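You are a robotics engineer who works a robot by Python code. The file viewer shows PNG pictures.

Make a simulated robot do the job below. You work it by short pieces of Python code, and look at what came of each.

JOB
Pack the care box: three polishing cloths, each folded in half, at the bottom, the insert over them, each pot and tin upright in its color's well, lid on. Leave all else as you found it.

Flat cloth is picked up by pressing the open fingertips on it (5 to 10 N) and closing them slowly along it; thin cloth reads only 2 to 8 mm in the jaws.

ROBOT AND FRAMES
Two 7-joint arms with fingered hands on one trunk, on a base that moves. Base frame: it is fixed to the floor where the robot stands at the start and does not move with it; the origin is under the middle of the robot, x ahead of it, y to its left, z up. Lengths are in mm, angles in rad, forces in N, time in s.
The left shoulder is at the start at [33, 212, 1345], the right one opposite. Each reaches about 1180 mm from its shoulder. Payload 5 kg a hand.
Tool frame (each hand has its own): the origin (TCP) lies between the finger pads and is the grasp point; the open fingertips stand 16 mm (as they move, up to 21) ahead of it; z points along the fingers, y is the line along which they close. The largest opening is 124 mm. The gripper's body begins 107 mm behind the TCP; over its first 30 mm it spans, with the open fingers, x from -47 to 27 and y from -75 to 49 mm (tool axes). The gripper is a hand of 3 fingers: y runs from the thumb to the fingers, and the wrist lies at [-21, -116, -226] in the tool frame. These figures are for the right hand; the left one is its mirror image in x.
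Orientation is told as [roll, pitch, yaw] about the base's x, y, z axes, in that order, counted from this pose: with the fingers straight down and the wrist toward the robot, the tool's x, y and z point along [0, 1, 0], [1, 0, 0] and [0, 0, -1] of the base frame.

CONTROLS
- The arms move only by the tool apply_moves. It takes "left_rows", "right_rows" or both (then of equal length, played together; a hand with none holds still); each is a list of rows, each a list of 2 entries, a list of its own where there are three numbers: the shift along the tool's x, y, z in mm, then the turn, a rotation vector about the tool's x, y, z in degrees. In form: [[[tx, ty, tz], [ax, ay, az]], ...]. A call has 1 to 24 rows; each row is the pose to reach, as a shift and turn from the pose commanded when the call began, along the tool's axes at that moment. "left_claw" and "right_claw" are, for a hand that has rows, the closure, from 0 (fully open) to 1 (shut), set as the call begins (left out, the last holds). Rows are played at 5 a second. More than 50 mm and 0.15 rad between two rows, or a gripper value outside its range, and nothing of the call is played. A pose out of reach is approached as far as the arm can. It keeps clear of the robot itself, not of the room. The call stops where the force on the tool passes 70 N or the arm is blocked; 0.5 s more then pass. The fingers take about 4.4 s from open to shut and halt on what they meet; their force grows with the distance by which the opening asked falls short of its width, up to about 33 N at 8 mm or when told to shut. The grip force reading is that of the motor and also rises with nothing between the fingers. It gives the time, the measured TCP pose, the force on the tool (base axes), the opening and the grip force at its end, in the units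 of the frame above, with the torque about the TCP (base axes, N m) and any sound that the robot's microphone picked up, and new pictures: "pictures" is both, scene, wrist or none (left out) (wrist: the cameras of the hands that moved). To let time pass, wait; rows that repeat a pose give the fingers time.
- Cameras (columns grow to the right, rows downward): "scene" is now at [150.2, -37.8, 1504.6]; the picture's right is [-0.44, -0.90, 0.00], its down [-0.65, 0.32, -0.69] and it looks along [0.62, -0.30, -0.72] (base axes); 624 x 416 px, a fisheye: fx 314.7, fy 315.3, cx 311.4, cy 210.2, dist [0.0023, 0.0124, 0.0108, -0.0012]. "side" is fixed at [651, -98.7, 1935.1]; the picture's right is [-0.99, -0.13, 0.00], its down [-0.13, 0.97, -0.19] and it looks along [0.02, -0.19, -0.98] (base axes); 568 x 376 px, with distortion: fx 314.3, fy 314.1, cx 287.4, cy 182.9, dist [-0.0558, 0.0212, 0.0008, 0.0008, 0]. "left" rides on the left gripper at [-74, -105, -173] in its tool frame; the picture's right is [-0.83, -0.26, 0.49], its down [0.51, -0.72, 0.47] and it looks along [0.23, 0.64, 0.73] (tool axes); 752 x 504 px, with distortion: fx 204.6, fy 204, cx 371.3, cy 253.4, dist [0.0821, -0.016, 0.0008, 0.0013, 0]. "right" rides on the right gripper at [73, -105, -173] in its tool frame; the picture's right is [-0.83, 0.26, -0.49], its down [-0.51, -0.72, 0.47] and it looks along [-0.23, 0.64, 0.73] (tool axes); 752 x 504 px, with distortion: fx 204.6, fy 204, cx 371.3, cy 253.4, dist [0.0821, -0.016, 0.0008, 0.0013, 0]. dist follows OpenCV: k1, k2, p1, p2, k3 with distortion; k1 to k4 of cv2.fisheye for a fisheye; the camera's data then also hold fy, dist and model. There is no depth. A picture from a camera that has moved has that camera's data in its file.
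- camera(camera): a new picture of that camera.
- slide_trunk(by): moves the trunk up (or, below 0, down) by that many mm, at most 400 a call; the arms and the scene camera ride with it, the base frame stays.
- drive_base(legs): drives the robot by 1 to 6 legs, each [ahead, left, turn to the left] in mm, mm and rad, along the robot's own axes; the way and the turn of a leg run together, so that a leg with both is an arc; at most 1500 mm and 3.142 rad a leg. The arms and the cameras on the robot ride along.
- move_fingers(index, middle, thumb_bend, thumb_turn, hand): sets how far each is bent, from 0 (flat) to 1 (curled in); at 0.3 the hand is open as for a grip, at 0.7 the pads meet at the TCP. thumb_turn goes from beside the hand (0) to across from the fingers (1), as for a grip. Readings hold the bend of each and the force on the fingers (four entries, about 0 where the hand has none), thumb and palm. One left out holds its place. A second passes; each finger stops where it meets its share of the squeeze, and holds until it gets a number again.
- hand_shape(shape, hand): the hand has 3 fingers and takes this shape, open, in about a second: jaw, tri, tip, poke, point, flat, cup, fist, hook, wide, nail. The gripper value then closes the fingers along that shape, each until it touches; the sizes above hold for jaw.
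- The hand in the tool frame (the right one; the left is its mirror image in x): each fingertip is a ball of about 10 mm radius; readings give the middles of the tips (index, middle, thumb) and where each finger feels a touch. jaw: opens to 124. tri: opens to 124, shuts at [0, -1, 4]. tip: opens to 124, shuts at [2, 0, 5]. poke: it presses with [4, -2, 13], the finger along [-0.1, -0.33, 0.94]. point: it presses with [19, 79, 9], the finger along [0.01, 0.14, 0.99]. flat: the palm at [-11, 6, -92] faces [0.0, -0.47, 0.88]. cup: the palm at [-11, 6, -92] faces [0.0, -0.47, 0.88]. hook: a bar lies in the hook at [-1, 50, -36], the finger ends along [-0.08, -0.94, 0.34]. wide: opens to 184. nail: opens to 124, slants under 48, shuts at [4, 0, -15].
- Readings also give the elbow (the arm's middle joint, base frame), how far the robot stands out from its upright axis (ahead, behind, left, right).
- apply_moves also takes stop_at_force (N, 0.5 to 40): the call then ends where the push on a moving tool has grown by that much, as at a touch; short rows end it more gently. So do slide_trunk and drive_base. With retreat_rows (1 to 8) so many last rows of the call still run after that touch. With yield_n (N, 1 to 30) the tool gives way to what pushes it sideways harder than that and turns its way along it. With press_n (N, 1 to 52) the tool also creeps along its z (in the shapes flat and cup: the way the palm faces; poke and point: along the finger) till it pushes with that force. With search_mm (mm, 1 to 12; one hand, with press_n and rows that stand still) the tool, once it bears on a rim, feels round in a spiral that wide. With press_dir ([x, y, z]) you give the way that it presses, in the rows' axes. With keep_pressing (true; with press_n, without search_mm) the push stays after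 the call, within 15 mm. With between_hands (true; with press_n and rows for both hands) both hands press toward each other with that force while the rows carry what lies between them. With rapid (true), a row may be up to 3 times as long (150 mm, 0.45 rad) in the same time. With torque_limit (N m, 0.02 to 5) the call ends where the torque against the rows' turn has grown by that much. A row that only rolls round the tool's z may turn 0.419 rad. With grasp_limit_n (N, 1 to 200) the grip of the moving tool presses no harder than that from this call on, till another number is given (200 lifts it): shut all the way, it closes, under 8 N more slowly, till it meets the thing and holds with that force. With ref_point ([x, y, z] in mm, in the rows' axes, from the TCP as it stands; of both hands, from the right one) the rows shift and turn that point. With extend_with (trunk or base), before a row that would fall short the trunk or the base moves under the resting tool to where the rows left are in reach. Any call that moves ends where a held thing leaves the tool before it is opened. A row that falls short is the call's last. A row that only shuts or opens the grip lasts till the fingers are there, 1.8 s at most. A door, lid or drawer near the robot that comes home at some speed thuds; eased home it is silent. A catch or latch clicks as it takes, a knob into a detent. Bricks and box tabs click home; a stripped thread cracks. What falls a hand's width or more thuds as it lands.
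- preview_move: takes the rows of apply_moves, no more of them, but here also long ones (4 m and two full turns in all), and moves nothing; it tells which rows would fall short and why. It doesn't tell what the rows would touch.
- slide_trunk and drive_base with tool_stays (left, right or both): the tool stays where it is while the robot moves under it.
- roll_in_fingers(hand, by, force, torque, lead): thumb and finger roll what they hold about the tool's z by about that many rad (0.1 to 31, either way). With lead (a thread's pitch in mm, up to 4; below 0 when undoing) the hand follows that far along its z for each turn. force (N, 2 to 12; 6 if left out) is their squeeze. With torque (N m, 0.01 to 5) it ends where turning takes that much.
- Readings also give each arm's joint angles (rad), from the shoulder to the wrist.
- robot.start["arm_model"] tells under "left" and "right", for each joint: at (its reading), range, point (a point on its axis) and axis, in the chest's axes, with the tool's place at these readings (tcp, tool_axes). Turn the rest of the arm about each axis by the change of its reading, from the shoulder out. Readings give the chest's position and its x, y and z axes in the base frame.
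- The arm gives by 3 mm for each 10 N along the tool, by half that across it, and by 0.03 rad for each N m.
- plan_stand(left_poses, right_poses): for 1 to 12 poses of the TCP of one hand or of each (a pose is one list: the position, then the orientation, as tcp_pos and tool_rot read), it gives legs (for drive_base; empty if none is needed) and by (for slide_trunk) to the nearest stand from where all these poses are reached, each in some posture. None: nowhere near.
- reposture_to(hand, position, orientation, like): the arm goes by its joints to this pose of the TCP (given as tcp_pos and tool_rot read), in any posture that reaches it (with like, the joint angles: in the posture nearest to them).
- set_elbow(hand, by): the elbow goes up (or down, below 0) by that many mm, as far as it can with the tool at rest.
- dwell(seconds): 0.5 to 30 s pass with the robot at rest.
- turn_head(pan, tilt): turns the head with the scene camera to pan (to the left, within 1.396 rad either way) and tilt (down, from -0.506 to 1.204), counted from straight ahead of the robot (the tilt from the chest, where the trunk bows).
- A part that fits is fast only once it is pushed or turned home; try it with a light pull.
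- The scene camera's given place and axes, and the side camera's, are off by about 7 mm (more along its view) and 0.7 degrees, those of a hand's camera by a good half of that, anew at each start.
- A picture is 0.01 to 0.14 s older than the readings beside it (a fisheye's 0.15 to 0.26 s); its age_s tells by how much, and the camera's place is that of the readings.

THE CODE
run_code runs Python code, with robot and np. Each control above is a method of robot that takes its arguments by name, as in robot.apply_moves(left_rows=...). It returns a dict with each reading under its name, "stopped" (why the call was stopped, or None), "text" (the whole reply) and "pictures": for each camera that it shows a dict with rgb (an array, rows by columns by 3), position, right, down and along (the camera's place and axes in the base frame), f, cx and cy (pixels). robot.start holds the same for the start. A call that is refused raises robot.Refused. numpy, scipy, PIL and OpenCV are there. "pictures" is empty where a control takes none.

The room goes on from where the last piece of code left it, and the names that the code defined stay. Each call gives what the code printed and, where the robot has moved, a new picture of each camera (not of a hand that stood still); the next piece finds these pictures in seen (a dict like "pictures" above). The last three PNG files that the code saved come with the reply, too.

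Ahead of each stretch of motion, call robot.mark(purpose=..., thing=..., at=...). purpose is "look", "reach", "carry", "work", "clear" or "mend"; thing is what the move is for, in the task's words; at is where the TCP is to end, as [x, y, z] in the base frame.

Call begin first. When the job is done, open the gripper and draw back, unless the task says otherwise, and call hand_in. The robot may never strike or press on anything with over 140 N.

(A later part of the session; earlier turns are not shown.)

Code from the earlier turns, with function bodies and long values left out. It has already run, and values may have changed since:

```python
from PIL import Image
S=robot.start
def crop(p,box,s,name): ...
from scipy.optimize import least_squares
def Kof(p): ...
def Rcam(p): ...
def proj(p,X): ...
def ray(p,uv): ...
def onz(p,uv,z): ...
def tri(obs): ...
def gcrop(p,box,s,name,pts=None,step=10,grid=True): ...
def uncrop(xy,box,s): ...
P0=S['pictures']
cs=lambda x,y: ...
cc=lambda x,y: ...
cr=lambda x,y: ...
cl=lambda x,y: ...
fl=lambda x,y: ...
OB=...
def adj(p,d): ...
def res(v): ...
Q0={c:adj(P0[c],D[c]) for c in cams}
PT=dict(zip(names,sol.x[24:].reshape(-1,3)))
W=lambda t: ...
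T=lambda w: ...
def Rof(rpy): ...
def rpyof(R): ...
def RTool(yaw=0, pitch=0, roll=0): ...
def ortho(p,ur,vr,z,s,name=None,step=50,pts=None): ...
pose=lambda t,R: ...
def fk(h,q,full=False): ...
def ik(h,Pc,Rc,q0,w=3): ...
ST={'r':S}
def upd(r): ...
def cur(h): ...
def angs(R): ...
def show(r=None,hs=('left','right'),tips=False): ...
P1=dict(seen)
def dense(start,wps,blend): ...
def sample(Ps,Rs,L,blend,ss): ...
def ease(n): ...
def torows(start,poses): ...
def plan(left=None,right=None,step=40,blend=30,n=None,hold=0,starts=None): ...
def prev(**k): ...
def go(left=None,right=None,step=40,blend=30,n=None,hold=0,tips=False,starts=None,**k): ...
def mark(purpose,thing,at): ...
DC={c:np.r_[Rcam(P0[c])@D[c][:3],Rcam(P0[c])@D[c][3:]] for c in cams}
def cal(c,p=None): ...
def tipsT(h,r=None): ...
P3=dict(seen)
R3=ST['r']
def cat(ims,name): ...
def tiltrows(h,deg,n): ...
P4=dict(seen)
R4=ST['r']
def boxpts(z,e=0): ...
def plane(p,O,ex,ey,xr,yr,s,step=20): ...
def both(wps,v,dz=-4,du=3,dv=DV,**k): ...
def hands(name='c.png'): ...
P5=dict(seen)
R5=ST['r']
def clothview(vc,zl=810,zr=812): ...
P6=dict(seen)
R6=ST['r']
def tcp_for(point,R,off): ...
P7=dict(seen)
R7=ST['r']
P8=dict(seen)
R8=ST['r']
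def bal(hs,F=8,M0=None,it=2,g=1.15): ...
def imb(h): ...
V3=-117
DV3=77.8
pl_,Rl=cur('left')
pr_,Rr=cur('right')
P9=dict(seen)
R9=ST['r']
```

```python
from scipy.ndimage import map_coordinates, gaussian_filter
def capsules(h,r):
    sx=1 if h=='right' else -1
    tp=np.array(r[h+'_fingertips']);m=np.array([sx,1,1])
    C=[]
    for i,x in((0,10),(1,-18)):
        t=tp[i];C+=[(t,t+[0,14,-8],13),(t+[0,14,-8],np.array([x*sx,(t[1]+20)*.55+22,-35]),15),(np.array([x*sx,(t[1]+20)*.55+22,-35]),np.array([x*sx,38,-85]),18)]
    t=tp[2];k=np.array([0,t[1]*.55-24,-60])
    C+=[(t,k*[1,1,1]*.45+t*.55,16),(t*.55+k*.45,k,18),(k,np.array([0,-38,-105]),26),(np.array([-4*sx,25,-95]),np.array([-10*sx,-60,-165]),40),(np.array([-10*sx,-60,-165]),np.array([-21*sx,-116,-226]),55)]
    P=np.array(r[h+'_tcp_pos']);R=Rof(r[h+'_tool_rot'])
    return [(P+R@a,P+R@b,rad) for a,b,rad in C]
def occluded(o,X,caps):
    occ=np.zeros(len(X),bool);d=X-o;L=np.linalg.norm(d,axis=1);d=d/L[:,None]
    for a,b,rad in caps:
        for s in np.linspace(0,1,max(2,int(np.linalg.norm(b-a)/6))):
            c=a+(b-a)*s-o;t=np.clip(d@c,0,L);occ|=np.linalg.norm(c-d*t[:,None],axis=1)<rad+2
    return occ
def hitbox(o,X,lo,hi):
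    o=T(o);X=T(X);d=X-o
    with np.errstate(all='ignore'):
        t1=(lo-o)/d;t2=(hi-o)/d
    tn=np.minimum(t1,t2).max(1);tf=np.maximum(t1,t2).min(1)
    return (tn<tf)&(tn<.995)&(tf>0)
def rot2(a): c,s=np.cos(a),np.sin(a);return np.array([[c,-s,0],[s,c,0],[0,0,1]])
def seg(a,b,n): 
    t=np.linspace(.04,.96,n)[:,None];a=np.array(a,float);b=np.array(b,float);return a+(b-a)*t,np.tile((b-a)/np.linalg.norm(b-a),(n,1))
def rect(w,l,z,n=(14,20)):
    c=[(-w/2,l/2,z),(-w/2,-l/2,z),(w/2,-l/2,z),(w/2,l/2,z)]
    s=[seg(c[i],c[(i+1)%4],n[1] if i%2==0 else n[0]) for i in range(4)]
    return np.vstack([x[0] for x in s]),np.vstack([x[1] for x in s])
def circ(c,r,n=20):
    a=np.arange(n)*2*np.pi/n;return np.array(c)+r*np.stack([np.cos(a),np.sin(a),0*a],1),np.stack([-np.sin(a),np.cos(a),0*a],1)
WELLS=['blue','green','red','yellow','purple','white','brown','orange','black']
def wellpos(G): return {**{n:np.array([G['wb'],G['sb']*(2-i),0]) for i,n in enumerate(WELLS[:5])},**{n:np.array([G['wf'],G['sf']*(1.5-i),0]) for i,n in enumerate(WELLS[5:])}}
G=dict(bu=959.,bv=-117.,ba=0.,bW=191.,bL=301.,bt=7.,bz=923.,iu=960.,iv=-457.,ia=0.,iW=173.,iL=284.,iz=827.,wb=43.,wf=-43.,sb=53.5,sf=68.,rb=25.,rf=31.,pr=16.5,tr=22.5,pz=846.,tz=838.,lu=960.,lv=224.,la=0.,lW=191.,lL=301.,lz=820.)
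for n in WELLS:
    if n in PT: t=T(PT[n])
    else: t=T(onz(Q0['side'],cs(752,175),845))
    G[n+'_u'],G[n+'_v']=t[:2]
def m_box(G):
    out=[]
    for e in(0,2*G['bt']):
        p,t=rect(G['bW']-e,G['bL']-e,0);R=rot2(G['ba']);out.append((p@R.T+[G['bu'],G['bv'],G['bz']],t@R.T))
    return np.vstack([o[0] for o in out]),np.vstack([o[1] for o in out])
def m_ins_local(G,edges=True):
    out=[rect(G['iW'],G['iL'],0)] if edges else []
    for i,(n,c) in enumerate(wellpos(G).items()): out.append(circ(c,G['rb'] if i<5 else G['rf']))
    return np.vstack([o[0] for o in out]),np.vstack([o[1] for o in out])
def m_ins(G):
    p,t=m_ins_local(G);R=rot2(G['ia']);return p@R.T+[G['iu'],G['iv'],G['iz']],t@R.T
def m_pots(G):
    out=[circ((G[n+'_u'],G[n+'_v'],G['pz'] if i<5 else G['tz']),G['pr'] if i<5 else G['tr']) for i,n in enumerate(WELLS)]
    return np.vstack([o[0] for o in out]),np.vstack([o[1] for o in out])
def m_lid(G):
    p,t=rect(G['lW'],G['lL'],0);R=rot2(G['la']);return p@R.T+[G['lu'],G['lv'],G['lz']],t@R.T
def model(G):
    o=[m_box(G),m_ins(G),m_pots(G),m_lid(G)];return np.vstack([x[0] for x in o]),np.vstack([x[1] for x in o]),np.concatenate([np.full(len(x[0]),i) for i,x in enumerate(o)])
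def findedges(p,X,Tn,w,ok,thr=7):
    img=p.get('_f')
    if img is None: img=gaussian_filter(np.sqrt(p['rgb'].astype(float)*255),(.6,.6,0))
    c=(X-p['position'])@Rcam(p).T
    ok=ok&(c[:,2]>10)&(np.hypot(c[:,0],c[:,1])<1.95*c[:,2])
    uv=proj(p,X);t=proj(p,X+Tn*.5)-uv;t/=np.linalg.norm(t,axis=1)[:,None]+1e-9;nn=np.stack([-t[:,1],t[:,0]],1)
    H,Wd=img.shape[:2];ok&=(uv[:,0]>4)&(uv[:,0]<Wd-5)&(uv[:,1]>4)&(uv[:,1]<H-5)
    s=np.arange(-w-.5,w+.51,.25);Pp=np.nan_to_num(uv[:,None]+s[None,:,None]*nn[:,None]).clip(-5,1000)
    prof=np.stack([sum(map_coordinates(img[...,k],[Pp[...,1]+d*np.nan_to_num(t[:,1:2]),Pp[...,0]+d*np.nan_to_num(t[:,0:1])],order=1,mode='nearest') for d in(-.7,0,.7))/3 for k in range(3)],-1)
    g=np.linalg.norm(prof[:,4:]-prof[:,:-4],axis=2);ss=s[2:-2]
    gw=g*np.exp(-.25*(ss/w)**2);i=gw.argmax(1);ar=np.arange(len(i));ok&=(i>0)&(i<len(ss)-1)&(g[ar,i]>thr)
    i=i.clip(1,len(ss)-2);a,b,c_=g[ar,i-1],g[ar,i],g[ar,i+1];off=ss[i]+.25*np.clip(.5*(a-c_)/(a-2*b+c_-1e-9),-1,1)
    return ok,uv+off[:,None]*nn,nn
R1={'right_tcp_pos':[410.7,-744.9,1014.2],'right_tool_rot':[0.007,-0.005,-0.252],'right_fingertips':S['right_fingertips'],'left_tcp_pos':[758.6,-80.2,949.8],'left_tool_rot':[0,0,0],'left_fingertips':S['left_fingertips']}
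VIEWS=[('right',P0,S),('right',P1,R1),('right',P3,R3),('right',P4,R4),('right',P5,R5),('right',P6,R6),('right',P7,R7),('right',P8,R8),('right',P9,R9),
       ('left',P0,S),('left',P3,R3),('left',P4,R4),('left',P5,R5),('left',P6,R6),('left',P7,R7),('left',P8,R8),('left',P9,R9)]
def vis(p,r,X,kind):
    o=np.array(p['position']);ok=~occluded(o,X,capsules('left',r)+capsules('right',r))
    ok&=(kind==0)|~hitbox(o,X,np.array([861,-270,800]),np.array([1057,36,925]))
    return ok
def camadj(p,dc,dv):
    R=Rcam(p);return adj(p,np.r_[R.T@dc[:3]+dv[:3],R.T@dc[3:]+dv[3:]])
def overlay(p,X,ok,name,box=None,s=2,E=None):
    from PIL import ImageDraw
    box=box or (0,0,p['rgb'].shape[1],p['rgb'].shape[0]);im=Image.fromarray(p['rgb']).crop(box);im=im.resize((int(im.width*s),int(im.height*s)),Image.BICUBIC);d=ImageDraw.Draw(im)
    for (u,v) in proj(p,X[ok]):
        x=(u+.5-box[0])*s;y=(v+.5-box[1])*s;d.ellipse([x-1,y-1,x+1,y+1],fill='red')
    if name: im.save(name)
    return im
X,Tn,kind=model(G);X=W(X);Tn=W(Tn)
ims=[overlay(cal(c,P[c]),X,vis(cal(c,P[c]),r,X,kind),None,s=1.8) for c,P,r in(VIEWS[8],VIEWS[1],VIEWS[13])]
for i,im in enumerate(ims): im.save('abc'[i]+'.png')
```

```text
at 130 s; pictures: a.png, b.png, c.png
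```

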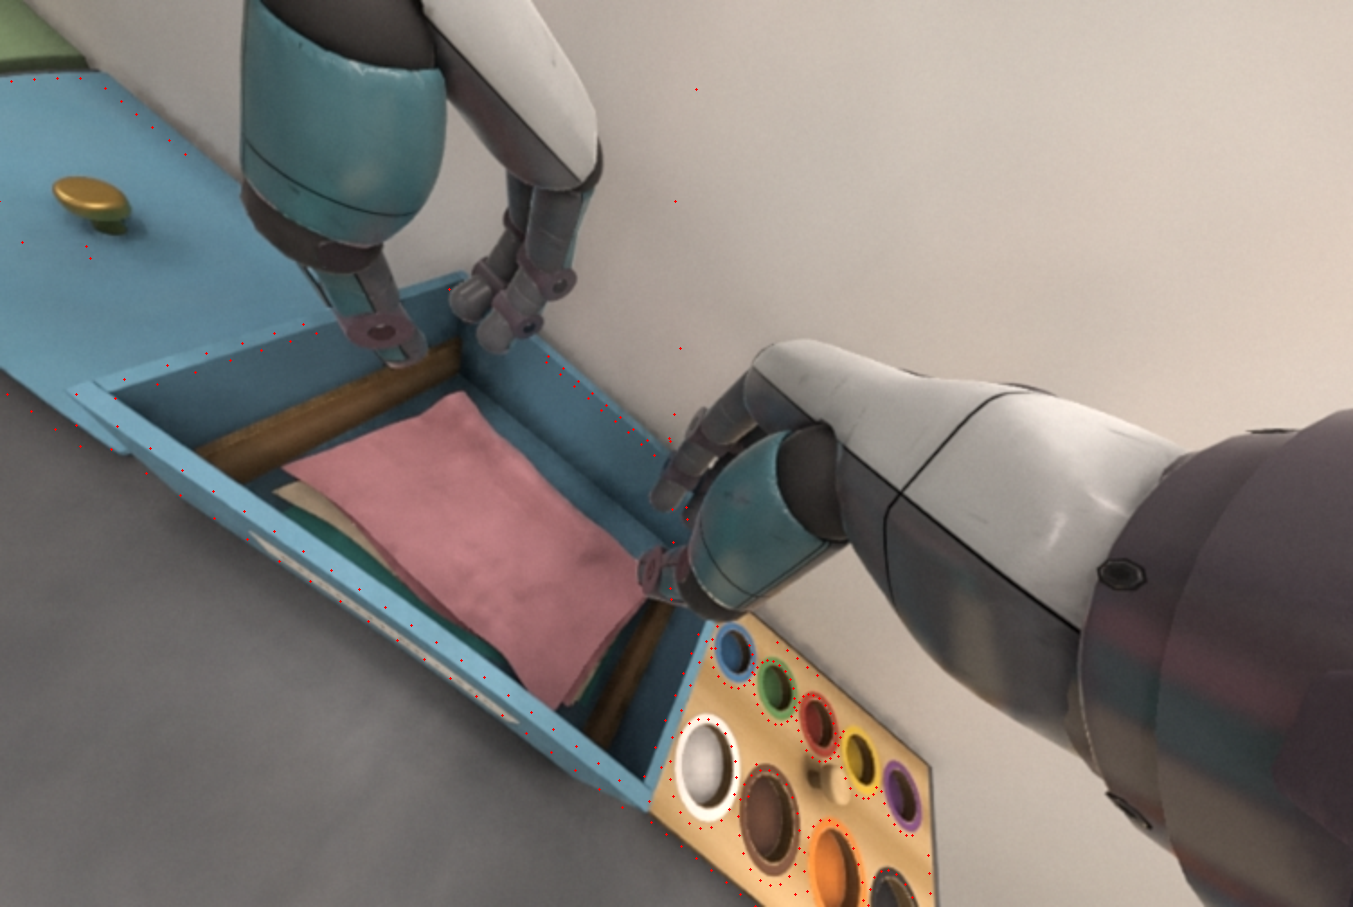

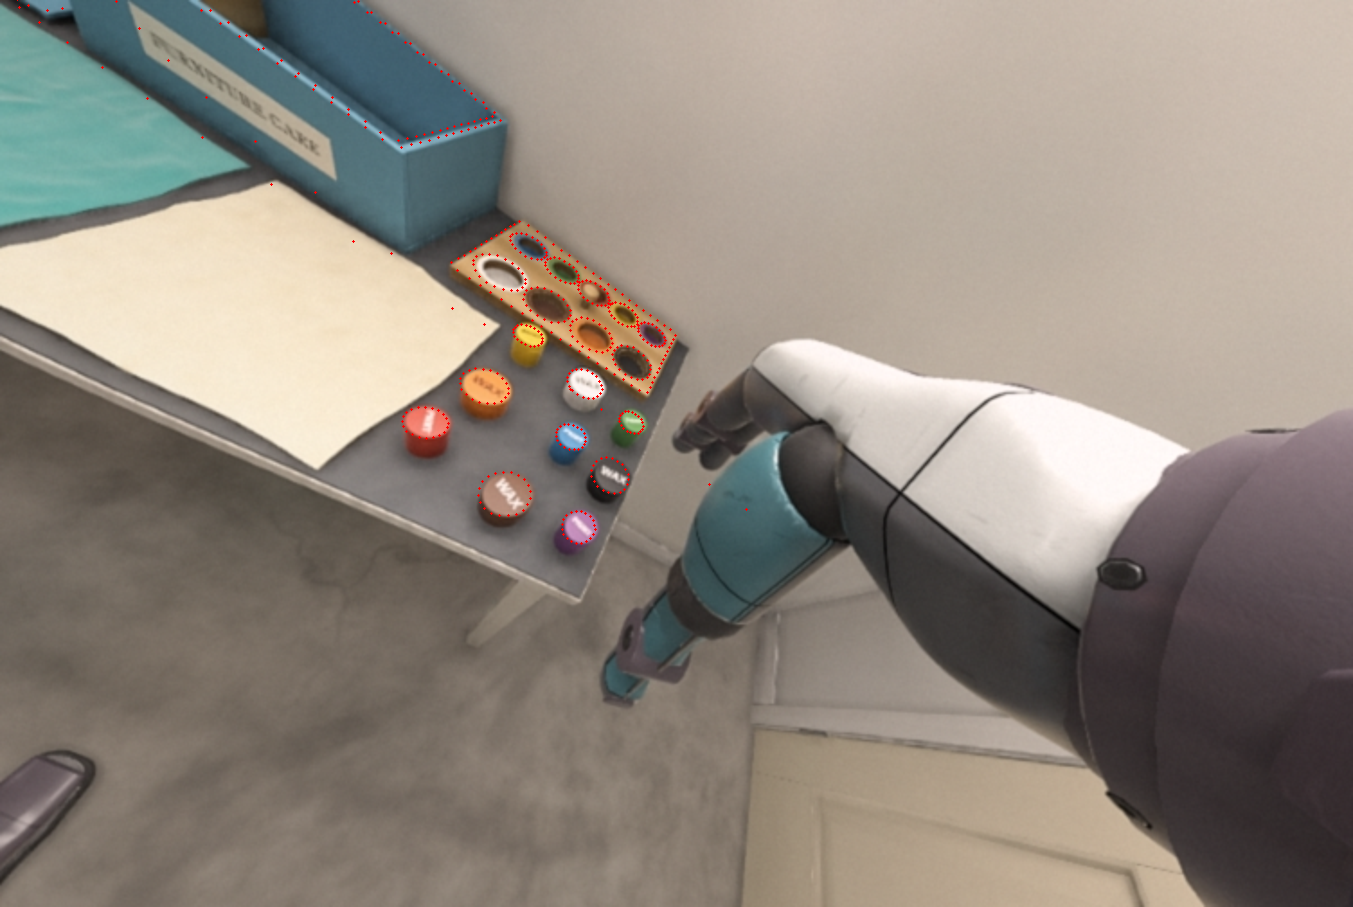

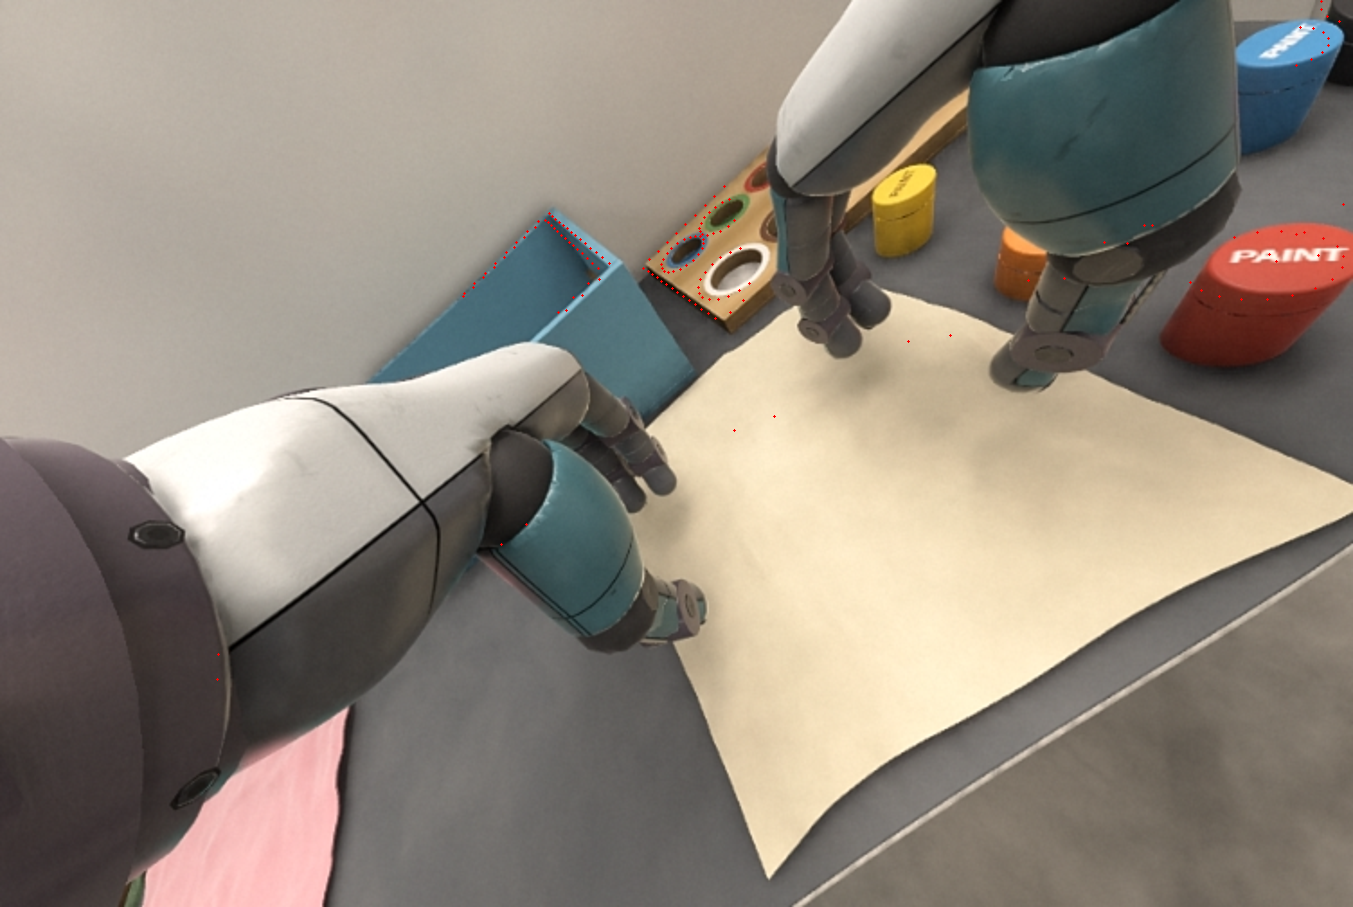

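```python
G.update(hb=18.,hf=24.)
def m_ins_local(G,edges=True):
    out=[rect(G['iW'],G['iL'],0)] if edges else []
    for i,(n,c) in enumerate(wellpos(G).items()):
        out.append(circ(c,G['rb'] if i<5 else G['rf']));out.append(circ(c,G['hb'] if i<5 else G['hf'],12))
    return np.vstack([o[0] for o in out]),np.vstack([o[1] for o in out])
def keypts(G):
    K={}
    for pre,c,a,w,l,z in(('b','b','ba','bW','bL','bz'),('i','i','ia','iW','iL','iz'),('l','l','la','lW','lL','lz')):
        for n,(su,sv) in dict(FL=(-1,1),FR=(-1,-1),BL=(1,1),BR=(1,-1)).items():
            K[pre+n]=rot2(G[a])@np.array([su*G[w]/2,sv*G[l]/2,0])+[G[c+'u'],G[c+'v'],G[z]]
    for i,(n,c) in enumerate(wellpos(G).items()):
        K['w'+n]=rot2(G['ia'])@c+[G['iu'],G['iv'],G['iz']];K[n]=np.array([G[n+'_u'],G[n+'_v'],G['pz'] if i<5 else G['tz']])
    return K
f18=lambda x,y:np.array([x/1.8-.5,y/1.8-.5]);f1=lambda x,y:np.array([x-.5,y-.5])
SEED={8:dict(bFL=f18(67,387),bFR=f18(648,811),bBL=f18(463,271),wblue=f18(735,650),wgreen=f18(776,689),wred=f18(818,725),wpurple=f18(903,795),wwhite=f18(707,769),wbrown=f18(770,819),iBR=f18(930,767),lFR=f18(124,450),lBL=f18(100,71)),
1:dict(bFR=f18(404,153),bBR=f18(507,121),iFL=f18(451,263),iBL=f18(521,221),iBR=f18(677,337),iFR=f18(647,392),wwhite=f18(501,273),red=f18(427,423),orange=f18(486,386),brown=f18(505,493),purple=f18(579,526),black=f18(611,474),blue=f18(572,437),green=f18(631,421),white=f18(587,382),yellow=f18(530,334)),
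13:dict(bBR=f18(553,208),bFR=f18(622,262),iBL=f18(645,263),iFL=f18(724,315),wwhite=f18(737,270),wblue=f18(686,250),wgreen=f18(727,211),yellow=f18(905,185),blue=f18(1287,43),red=f18(1283,257)),
0:{n:OB[n]['right'] for n in('bFL','bFR','bBL','bBR','iFL','iBL','wwhite','wblue','wgreen','orange','red','lFR')},
9:{n:OB[n]['left'] for n in('bFL','bBL','lFR','lBR')},
2:dict(bFL=f1(375,129),bBL=f1(423,107),lFR=f1(325,171)),
3:dict(bBL=f1(329,132),iFR=f1(508,414),orange=f1(435,464),white=f1(482,428),yellow=f1(448,392),green=f1(519,473),wblack=f1(493,381),worange=f1(470,361),wbrown=f1(446,340),wpurple=f1(497,344)),
4:dict(bFL=f1(37,212),bFR=f1(356,448),bBL=f1(256,149),wblue=f1(406,359),wwhite=f1(390,426),wpurple=f1(498,440),iBR=f1(513,424),wbrown=f1(424,452)),
5:dict(bFR=f1(403,147),bBR=f1(438,119),red=f1(412,414),blue=f1(506,408),black=f1(542,456)),
6:dict(bFL=f1(44,219),bFR=f1(362,452),bBL=f1(260,153),wblue=f1(411,362),wwhite=f1(394,428),wpurple=f1(502,442),iBR=f1(519,425)),
7:dict(lBL=f1(359,126),lFL=f1(311,160)),
10:dict(bBL=f1(300,139),bFL=f1(329,180)),
11:dict(bBR=f1(423,135),yellow=f1(652,127),white=f1(722,91),iFR=f1(704,54)),
12:dict(bFR=f1(731,225),bFL=f1(389,460),bBR=f1(498,154),wwhite=f1(676,201),iBR=f1(705,41),wyellow=f1(692,92),lFR=f1(401,460),lBR=f1(225,428)),
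14:dict(bFR=f1(739,225),bFL=f1(391,459),bBR=f1(498,152),wwhite=f1(682,201),iBR=f1(711,43),wyellow=f1(697,92)),
15:dict(lFR=f1(494,111),lBR=f1(420,99)),
16:dict(bFR=f1(730,230),bFL=f1(387,462),bBR=f1(495,156),wwhite=f1(674,205),iBR=f1(704,45),wyellow=f1(690,96),lFR=f1(399,462))}
SEED[12].pop('lBR')
KEYS=[k for k in G];G0=dict(G);nv=len(VIEWS)
def unpack(x): 
    g=dict(zip(KEYS,x[:len(KEYS)]));o=len(KEYS);return g,{'right':x[o:o+6],'left':x[o+6:o+12]},x[o+12:].reshape(nv,6)
SC=np.r_[[.003 if k in('ba','ia','la') else 1 for k in KEYS],[1,1,1,.003,.003,.003]*(2+nv)]
def prior(x):
    g,dc,dv=unpack(x)
    return np.r_[[(g[k]-G0[k])/(.03 if k in('ba','ia','la') else 12) for k in KEYS],dc['right']/([2.5]*3+[.005]*3),dc['left']/([2.5]*3+[.005]*3),(dv/([2.]*3+[.003]*3)).ravel()]
def vcam(i,dc,dv): c,P,r=VIEWS[i];return camadj(P[c],dc[c],dv[i])
def res1(x):
    g,dc,dv=unpack(x);K=keypts(g);r=[prior(x)]
    for i,sd in SEED.items(): r.append(((proj(vcam(i,dc,dv),W([K[n] for n in sd]))-np.array(list(sd.values())))/.9).ravel())
    return np.concatenate(r)
x=np.r_[[G[k] for k in KEYS],np.zeros(12+6*nv)]
x=least_squares(res1,x,loss='soft_l1',x_scale=SC,max_nfev=25).x
g,dc,dv=unpack(x);K=keypts(g)
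for i,sd in SEED.items(): print(i,dv[i][:3],np.degrees(dv[i][3:]).round(2).tolist(),{n:float(np.linalg.norm(proj(vcam(i,dc,dv),W(K[n]))[0]-uv).round(1)) for n,uv in sd.items()})
print({k:round(float(v),3 if k[-1]=='a' else 1) for k,v in g.items()});print({c:(dc[c][:3],np.degrees(dc[c][3:])) for c in dc})
```

```text
8 [ 0.4 -0.4 -1.5] [-0.08, 0.23, 0.16] {'bFL': 0.6, 'bFR': 0.3, 'bBL': 0.4, 'wblue': 0.9, 'wgreen': 1.2, 'wred': 1.2, 'wpurple': 0.1, 'wwhite': 0.6, 'wbrown': 2.7, 'iBR': 1.1, 'lFR': 3.6, 'lBL': 1.9}
1 [-0.8 -0.5  1.3] [-0.04, -0.04, -0.03] {'bFR': 1.6, 'bBR': 0.8, 'iFL': 0.3, 'iBL': 1.0, 'iBR': 1.9, 'iFR': 1.2, 'wwhite': 0.2, 'red': 0.6, 'orange': 0.6, 'brown': 0.0, 'purple': 0.0, 'black': 0.5, 'blue': 0.5, 'green': 0.1, 'white': 1.4, 'yellow': 1.0}
13 [ 0.4  2.4 -0.5] [0.36, 0.04, 0.02] {'bBR': 1.2, 'bFR': 0.9, 'iBL': 0.5, 'iFL': 1.7, 'wwhite': 0.2, 'wblue': 0.4, 'wgreen': 0.6, 'yellow': 0.8, 'blue': 0.3, 'red': 0.2}
0 [ 1.4 -1.   0.8] [-0.07, -0.14, -0.07] {'bFL': 0.6, 'bFR': 0.6, 'bBL': 0.5, 'bBR': 0.8, 'iFL': 2.0, 'iBL': 1.2, 'wwhite': 0.4, 'wblue': 0.1, 'wgreen': 0.4, 'orange': 0.4, 'red': 0.2, 'lFR': 0.6}
9 [ 0.9 -0.7  0.1] [-0.01, -0.01, -0.05] {'bFL': 0.3, 'bBL': 1.3, 'lFR': 1.2, 'lBR': 0.8}
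2 [-0.1 -0.2 -0. ] [-0.01, 0.03, 0.06] {'bFL': 1.2, 'bBL': 1.9, 'lFR': 0.7}
3 [-1.1  0.7  1.9] [0.06, 0.06, -0.01] {'bBL': 0.8, 'iFR': 1.3, 'orange': 1.6, 'white': 0.7, 'yellow': 2.6, 'green': 0.0, 'wblack': 0.2, 'worange': 1.5, 'wbrown': 1.7, 'wpurple': 1.5}
4 [-0.2 -0.8 -1.2] [-0.02, 0.06, 0.01] {'bFL': 0.5, 'bFR': 0.9, 'bBL': 0.6, 'wblue': 1.6, 'wwhite': 1.3, 'wpurple': 0.3, 'iBR': 0.5, 'wbrown': 3.2}
5 [ 0.3  0.9 -0.8] [0.09, -0.09, -0.1] {'bFR': 0.1, 'bBR': 1.3, 'red': 0.7, 'blue': 0.4, 'black': 0.4}
6 [-0.7 -0.9 -2.2] [-0.03, 0.04, 0.06] {'bFL': 0.6, 'bFR': 0.4, 'bBL': 0.5, 'wblue': 1.0, 'wwhite': 0.4, 'wpurple': 1.5, 'iBR': 1.5}
7 [-0.2  1.9  0.8] [0.05, -0.0, -0.02] {'lBL': 7.1, 'lFL': 5.8}
10 [0.8 0.2 0.9] [0.01, -0.0, 0.06] {'bBL': 1.5, 'bFL': 1.1}
11 [ 1.3 -1.2 -0.4] [-0.02, -0.03, 0.16] {'bBR': 0.8, 'yellow': 0.8, 'white': 1.6, 'iFR': 0.5}
12 [-1.1  0.6 -0. ] [-0.02, -0.03, -0.04] {'bFR': 0.9, 'bFL': 0.4, 'bBR': 2.3, 'wwhite': 0.3, 'iBR': 1.8, 'wyellow': 0.8, 'lFR': 1.4}
14 [-0.9 -0.3 -1. ] [-0.01, 0.01, -0.02] {'bFR': 0.2, 'bFL': 0.1, 'bBR': 1.7, 'wwhite': 0.5, 'iBR': 0.3, 'wyellow': 0.7}
15 [0.8 0.3 2.4] [-0.06, -0.12, 0.06] {'lFR': 0.2, 'lBR': 3.4}
16 [-0.7  0.1  0.1] [-0.06, 0.05, -0.07] {'bFR': 0.6, 'bFL': 1.2, 'bBR': 0.2, 'wwhite': 0.8, 'iBR': 2.1, 'wyellow': 0.7, 'lFR': 1.0}
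{'bu': 962.1, 'bv': -117.6, 'ba': -0.007, 'bW': 190.4, 'bL': 304.5, 'bt': 7.0, 'bz': 920.6, 'iu': 961.7, 'iv': -457.5, 'ia': -0.001, 'iW': 170.9, 'iL': 287.3, 'iz': 824.7, 'wb': 42.4, 'wf': -46.8, 'sb': 53.6, 'sf': 67.9, 'rb': 25.0, 'rf': 31.0, 'pr': 16.5, 'tr': 22.5, 'pz': 844.2, 'tz': 836.6, 'lu': 961.4, 'lv': 223.5, 'la': 0.003, 'lW': 187.2, 'lL': 300.0, 'lz': 818.9, 'blue_u': 726.3, 'blue_v': -542.5, 'green_u': 793.3, 'green_v': -593.7, 'red_u': 659.0, 'red_v': -431.3, 'yellow_u': 825.2, 'yellow_v': -440.2, 'purple_u': 635.9, 'purple_v': -594.6, 'white_u': 813.7, 'white_v': -521.2, 'brown_u': 635.2, 'brown_v': -519.4, 'orange_u': 731.3, 'orange_v': -441.1, 'black_u': 713.6, 'black_v': -602.3, 'hb': 18.0, 'hf': 24.0}
{'right': (array([0.3, 3.6, 0. ]), array([-0.3, -0. , -0.4])), 'left': (array([-2.6, -0.8,  0.1]), array([ 0.1, -0.3, -0.2]))}
at 130 s; pictures: none, as the robot has not moved
```

```python
for c,P,r_ in VIEWS:
    P[c]['_f']=gaussian_filter(np.sqrt(P[c]['rgb'].astype(float)*255),(.6,.6,0))
from scipy.sparse import lil_matrix
def edgeBA(x,w):
    g,dc,dv=unpack(x);X,Tn,kind=model(g);X=W(X);Tn=W(Tn);E=[]
    for i,(c,P,r_) in enumerate(VIEWS):
        p=vcam(i,dc,dv);ok=vis(p,r_,X,kind)
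        dist=np.linalg.norm(X-p['position'],axis=1);ok&=dist<620
        ok,uv,nn=findedges(p,X,Tn,w,ok);E.append((ok,uv[ok],nn[ok]))
    def res(x):
        g,dc,dv=unpack(x);X=W(model(g)[0]);r=[prior(x)*1.5]
        for i,(ok,uv,nn) in enumerate(E):
            if ok.any(): r.append(((proj(vcam(i,dc,dv),X[ok])-uv)*nn).sum(1)/.6)
        return np.concatenate(r)
    n0=len(prior(x))
    def f(x):
        r=res(x);e=r[n0:];r[n0:]=np.sign(e)*np.sqrt(np.log1p((e/.8)**2))*.8;return r
    s=least_squares(f,x,x_scale=SC,max_nfev=8)
    rr=res(s.x)[n0:]*.6;print(w,len(rr),np.median(abs(rr)).round(2),[int(e[0].sum()) for e in E])
    return s.x,E
for w in(2.5,2,1.5,1.5): x,E=edgeBA(x,w)
g,dc,dv=unpack(x)
print({k:round(float(v),4 if k[-1]=='a' else 1) for k,v in g.items()});print({c:(dc[c][:3],np.degrees(dc[c][3:]).round(2).tolist()) for c in dc})
for i in range(nv): print(i,VIEWS[i][0],T(dv[i][:3]),np.degrees(T(dv[i][3:])).round(2).tolist())
X=W(model(g)[0])
overlay(vcam(8,dc,dv),X,E[8][0],'a.png',(0,20,560,504),2.4);overlay(vcam(16,dc,dv),X,E[16][0],'b.png',(200,20,752,504),2.4);overlay(vcam(3,dc,dv),X,E[3][0],'c.png',(380,290,560,504),4.5)
```

```text
2.5 2632 0.17 [85, 346, 67, 142, 296, 115, 296, 19, 283, 133, 75, 66, 168, 163, 182, 27, 169]
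2 2831 0.17 [90, 346, 70, 135, 328, 115, 315, 18, 316, 131, 84, 88, 203, 158, 203, 30, 201]
1.5 2832 0.17 [77, 336, 70, 131, 335, 113, 329, 18, 324, 131, 83, 94, 203, 156, 200, 31, 201]
1.5 2837 0.16 [77, 338, 70, 132, 336, 112, 329, 18, 324, 131, 83, 94, 203, 158, 200, 31, 201]
{'bu': 962.6, 'bv': -117.1, 'ba': -0.0058, 'bW': 194.5, 'bL': 308.6, 'bt': 7.9, 'bz': 919.8, 'iu': 959.9, 'iv': -459.9, 'ia': -0.0078, 'iW': 174.0, 'iL': 288.3, 'iz': 823.9, 'wb': 44.5, 'wf': -42.5, 'sb': 53.5, 'sf': 67.6, 'rb': 24.6, 'rf': 30.8, 'pr': 16.6, 'tr': 22.7, 'pz': 846.4, 'tz': 836.5, 'lu': 965.2, 'lv': 223.6, 'la': -0.0023, 'lW': 195.8, 'lL': 301.2, 'lz': 816.1, 'blue_u': 726.1, 'blue_v': -545.3, 'green_u': 794.8, 'green_v': -598.0, 'red_u': 658.7, 'red_v': -432.3, 'yellow_u': 825.7, 'yellow_v': -441.9, 'purple_u': 635.9, 'purple_v': -597.7, 'white_u': 816.5, 'white_v': -525.7, 'brown_u': 635.9, 'brown_v': -522.8, 'orange_u': 733.1, 'orange_v': -444.0, 'black_u': 713.9, 'black_v': -605.8, 'hb': 17.8, 'hf': 24.1}
{'right': (array([ 0.8,  3. , -0.3]), [-0.38, -0.07, -0.48]), 'left': (array([-3.6,  0.1,  0.6]), [0.13, -0.09, -0.26])}
0 right [ 1.9 -0.8  0.9] [-0.11, -0.13, -0.02]
1 right [-0.2 -0.3  1.3] [-0.06, -0.08, -0.08]
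2 right [-0.7  0.9 -0.2] [-0.04, 0.07, 0.02]
3 right [ 0.6 -0.  -0.5] [0.0, 0.08, 0.07]
4 right [-0.7 -0.8 -0.2] [0.04, 0.04, 0.02]
5 right [-0.7  0.8 -0.4] [-0.01, 0.02, -0.01]
6 right [-0.9 -0.7 -0.4] [0.03, 0.04, 0.03]
7 right [ 0.6 -0.  -0.4] [-0.03, 0.07, 0.01]
8 right [-0.8 -0.5 -0.5] [0.02, 0.03, 0.01]
9 left [ 1.2  0.4 -0.6] [-0.06, 0.05, 0.06]
10 left [0.1 0.8 0.6] [0.05, -0.05, 0.0]
11 left [ 0.5 -0.  -0.5] [0.01, -0.01, 0.04]
12 left [-0.9  0.   0.1] [-0.04, 0.01, -0.03]
13 left [ 0.8  0.6 -0.8] [0.04, 0.05, 0.03]
14 left [-1.   0.1  0.1] [-0.05, 0.01, -0.03]
15 left [1.2 0.6 1.8] [0.02, -0.14, 0.04]
16 left [-0.7 -0.   0.2] [-0.06, -0.0, -0.04]
at 130 s; pictures: a.png, b.png, c.png
```

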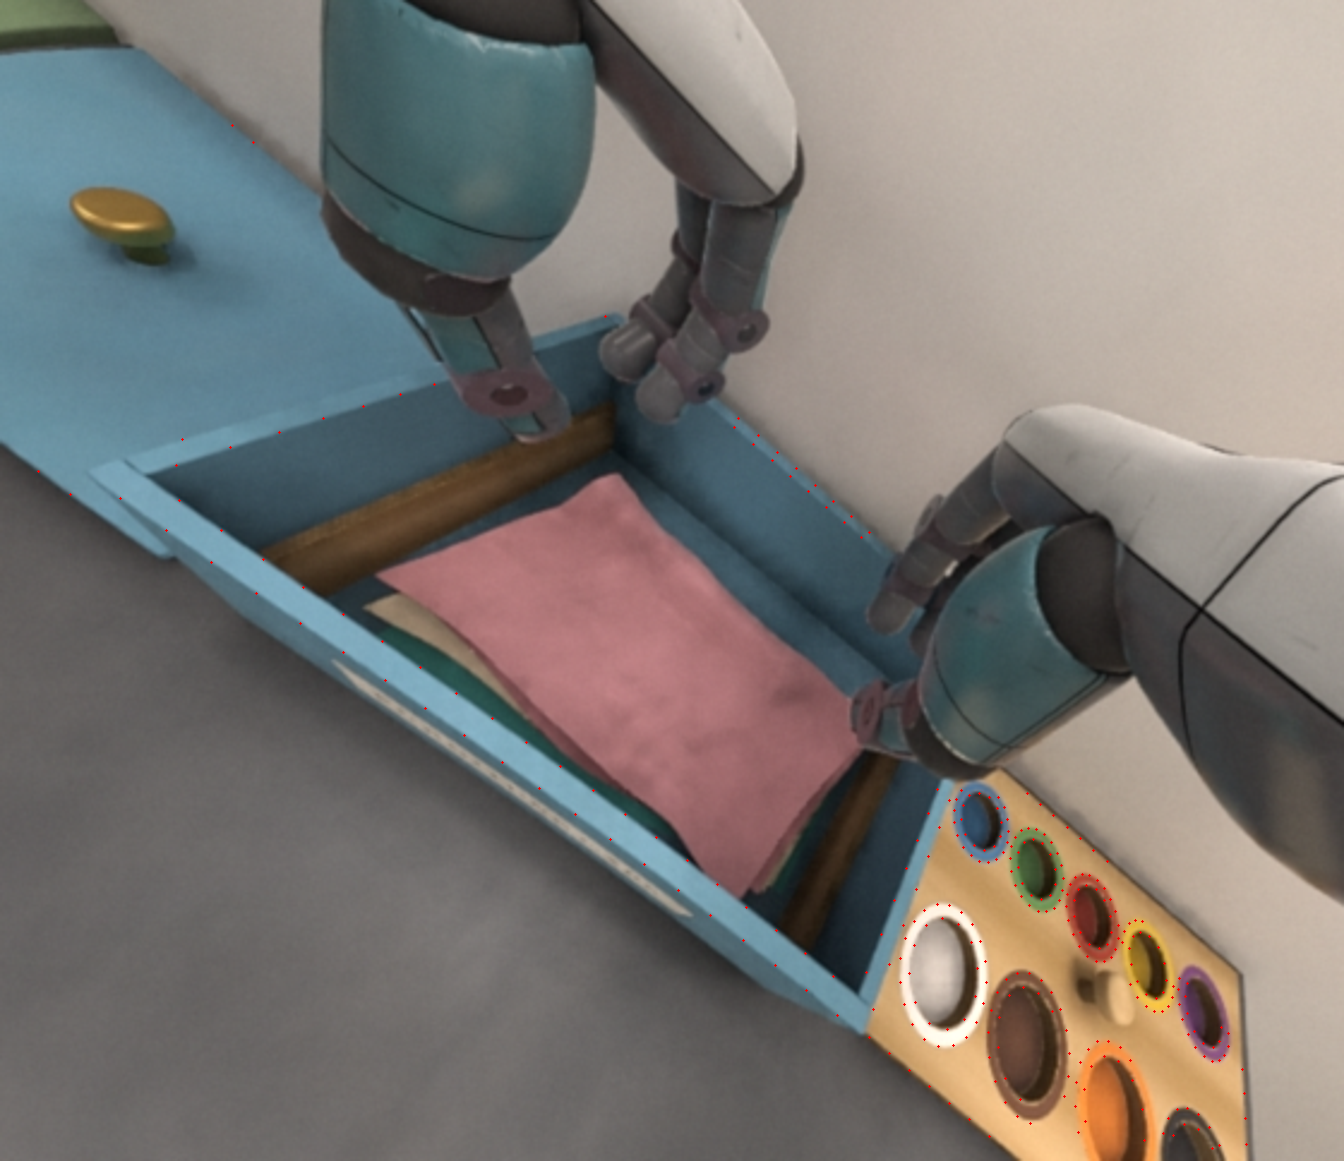

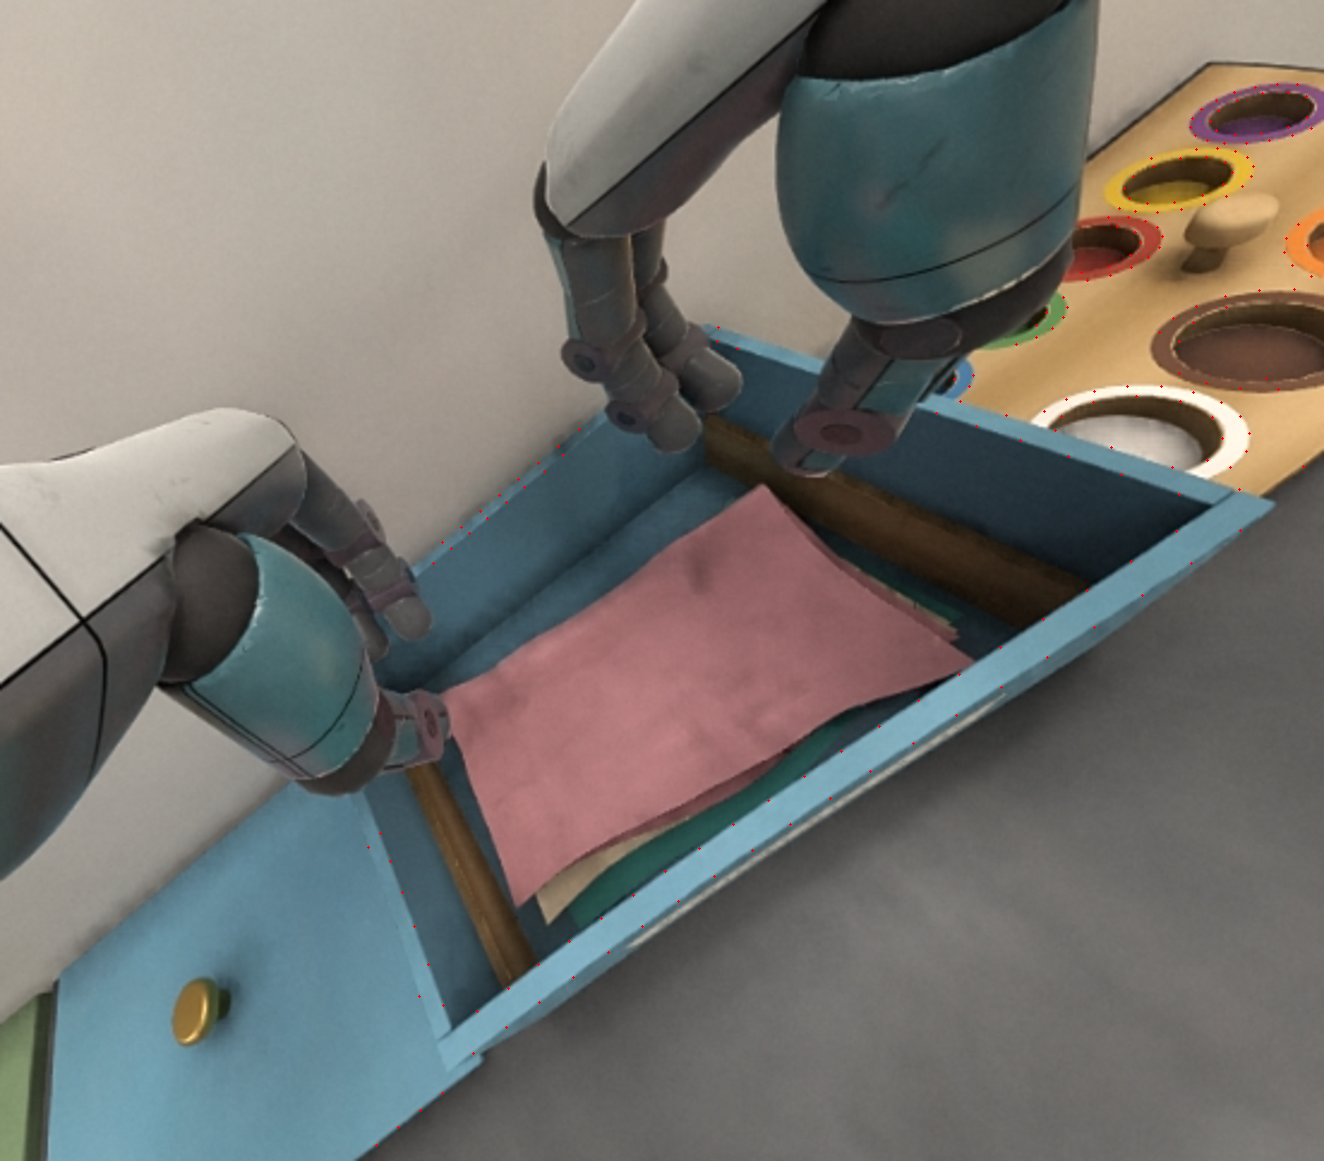

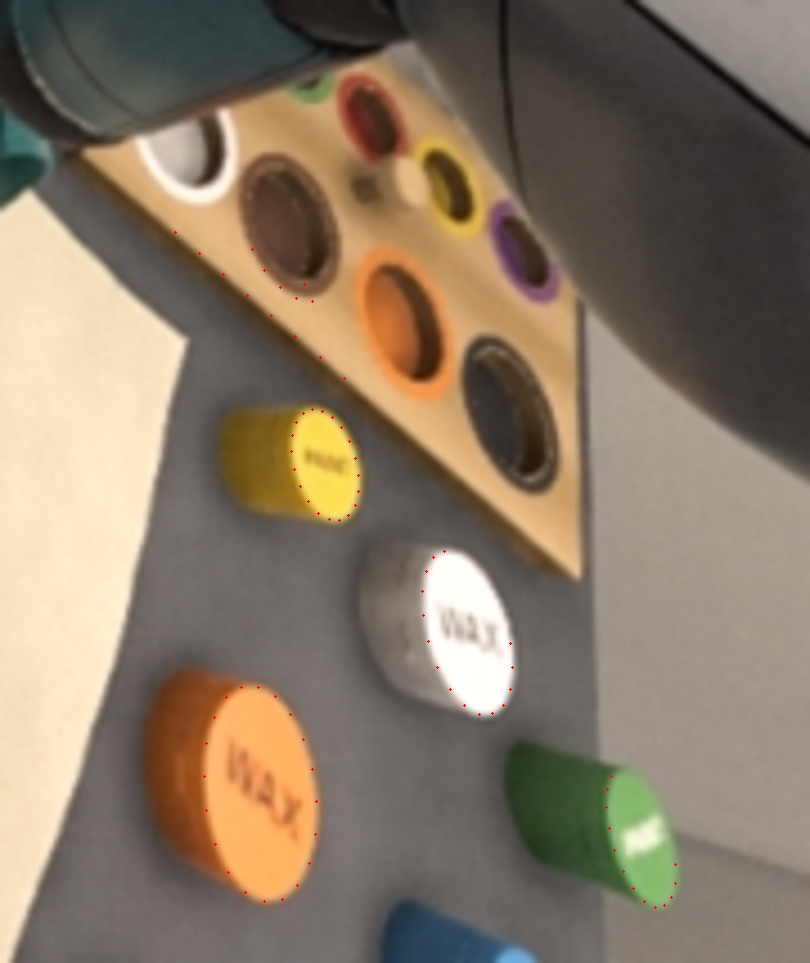

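```python
G=dict(g);DC['right']=dc['right'].copy();DC['left']=dc['left'].copy();GB=dict(G)
# ledge height from earlier views
print('ledge',[T(onz(vcam(9,dc,dv),cl(915,155),z)) for z in (850,855,860)],'floor',[T(onz(vcam(9,dc,dv),cl(870,266),z)) for z in (808,812,816)])
mark('reach','insert',(960,-457,857))
RI=RTool(6,0)
def tcp_at(c,R,off=(-3,0,0)): return np.array(c,float)-T(R@np.array(off,float))
pl=dict(left=[((960,60,985),RTool(-20)),((925,175,965),RTool(-32))],right=[((960,-400,985),RI),(tcp_at((960.5,-460,900),RI),RI)])
print(robot.preview_move(**plan(**pl,step=40,blend=50))['text'][:200])
r=go(**pl,step=40,blend=50,left_claw=.55,right_claw=.6,tips=True)
def shot(c,n=1):
    ps=[robot.camera(camera=c)['pictures'][c] for i in range(n)];p=dict(ps[-1])
    if n>1: p['rgb']=np.mean([q['rgb'] for q in ps],0).round().astype(np.uint8)
    p['_f']=gaussian_filter(np.sqrt(p['rgb'].astype(float)*255),(.6,.6,0));seen[c]=p;return cal(c,p)
pr=shot('right')
def ballpts(p,c,rad,n=24):
    d=c-p['position'];d/=np.linalg.norm(d);a=np.cross(d,[0,0,1.]);a/=np.linalg.norm(a);b=np.cross(d,a);t=np.arange(n)*2*np.pi/n
    return c+rad*(np.cos(t)[:,None]*a+np.sin(t)[:,None]*b)
X=np.vstack([ballpts(pr,W(t),10) for t in tipsT('right')]+[W(m_ins(G)[0]),W(circ((960.5,-460,860),11)[0]),W(circ((960.5,-460,824),6)[0])])
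overlay(pr,X,np.ones(len(X),bool),'a.png',(240,200,480,440),5)
```

```text
ledge [array([1064.7, -270.3,  850. ]), array([1057.6, -265.1,  855. ]), array([1050.4, -259.9,  860. ])] floor [array([1057.8, -262.5,  808. ]), array([1052.9, -259. ,  812. ]), array([1048. , -255.5,  816. ])]
every row is in reach
left fingertips at the last pose, as now bent (base frame): [[949.0, -82.0, 960.0], [966.0, -66.0, 961.0], [923.0, -43.0, 962.0]]
right fingertips at the last pose, as now bent (
t 132.8 stopped: None
  left T [925.2 175.5 965.5] ypr [-32.1   0.    0.2] F [ 0.5 -0.5  0.1] M [0.09, 0.09, 0.01] w 54.8 gf 0.1 ff [0.1, 0.0, 0.0, 0.0, 0.0, 0.1] elb [ 463.3  458.7 1072. ]
     tips [[-8.3, 37.1, 5.5], [15.4, 38.3, 4.7], [0.4, -38.8, 2.7]] bend [0.52, 0.52, 0.53, 1.0] q [0.918, 0.733, -0.583, 1.731, 0.953, -1.243, 0.009]
  right T [ 961.4 -457.3  901.2] ypr [ 5.9 -0.1 -0.1] F [-0.1  0.2  0.2] M [-0.05, -0.03, -0.03] w 48.5 gf 0.0 ff [0.0, 0.0, 0.0, 0.0, 0.1, 0.0] elb [ 424.3 -609.6 1080.9]
     tips [[8.5, 34.0, 4.7], [-16.0, 33.7, 4.4], [0.2, -35.1, 3.4]] bend [0.54, 0.54, 0.56, 1.0] q [0.843, 0.831, -0.539, 1.552, 0.799, -1.093, 0.267]
at 133 s; pictures: scene, right, left, side, a.png
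```

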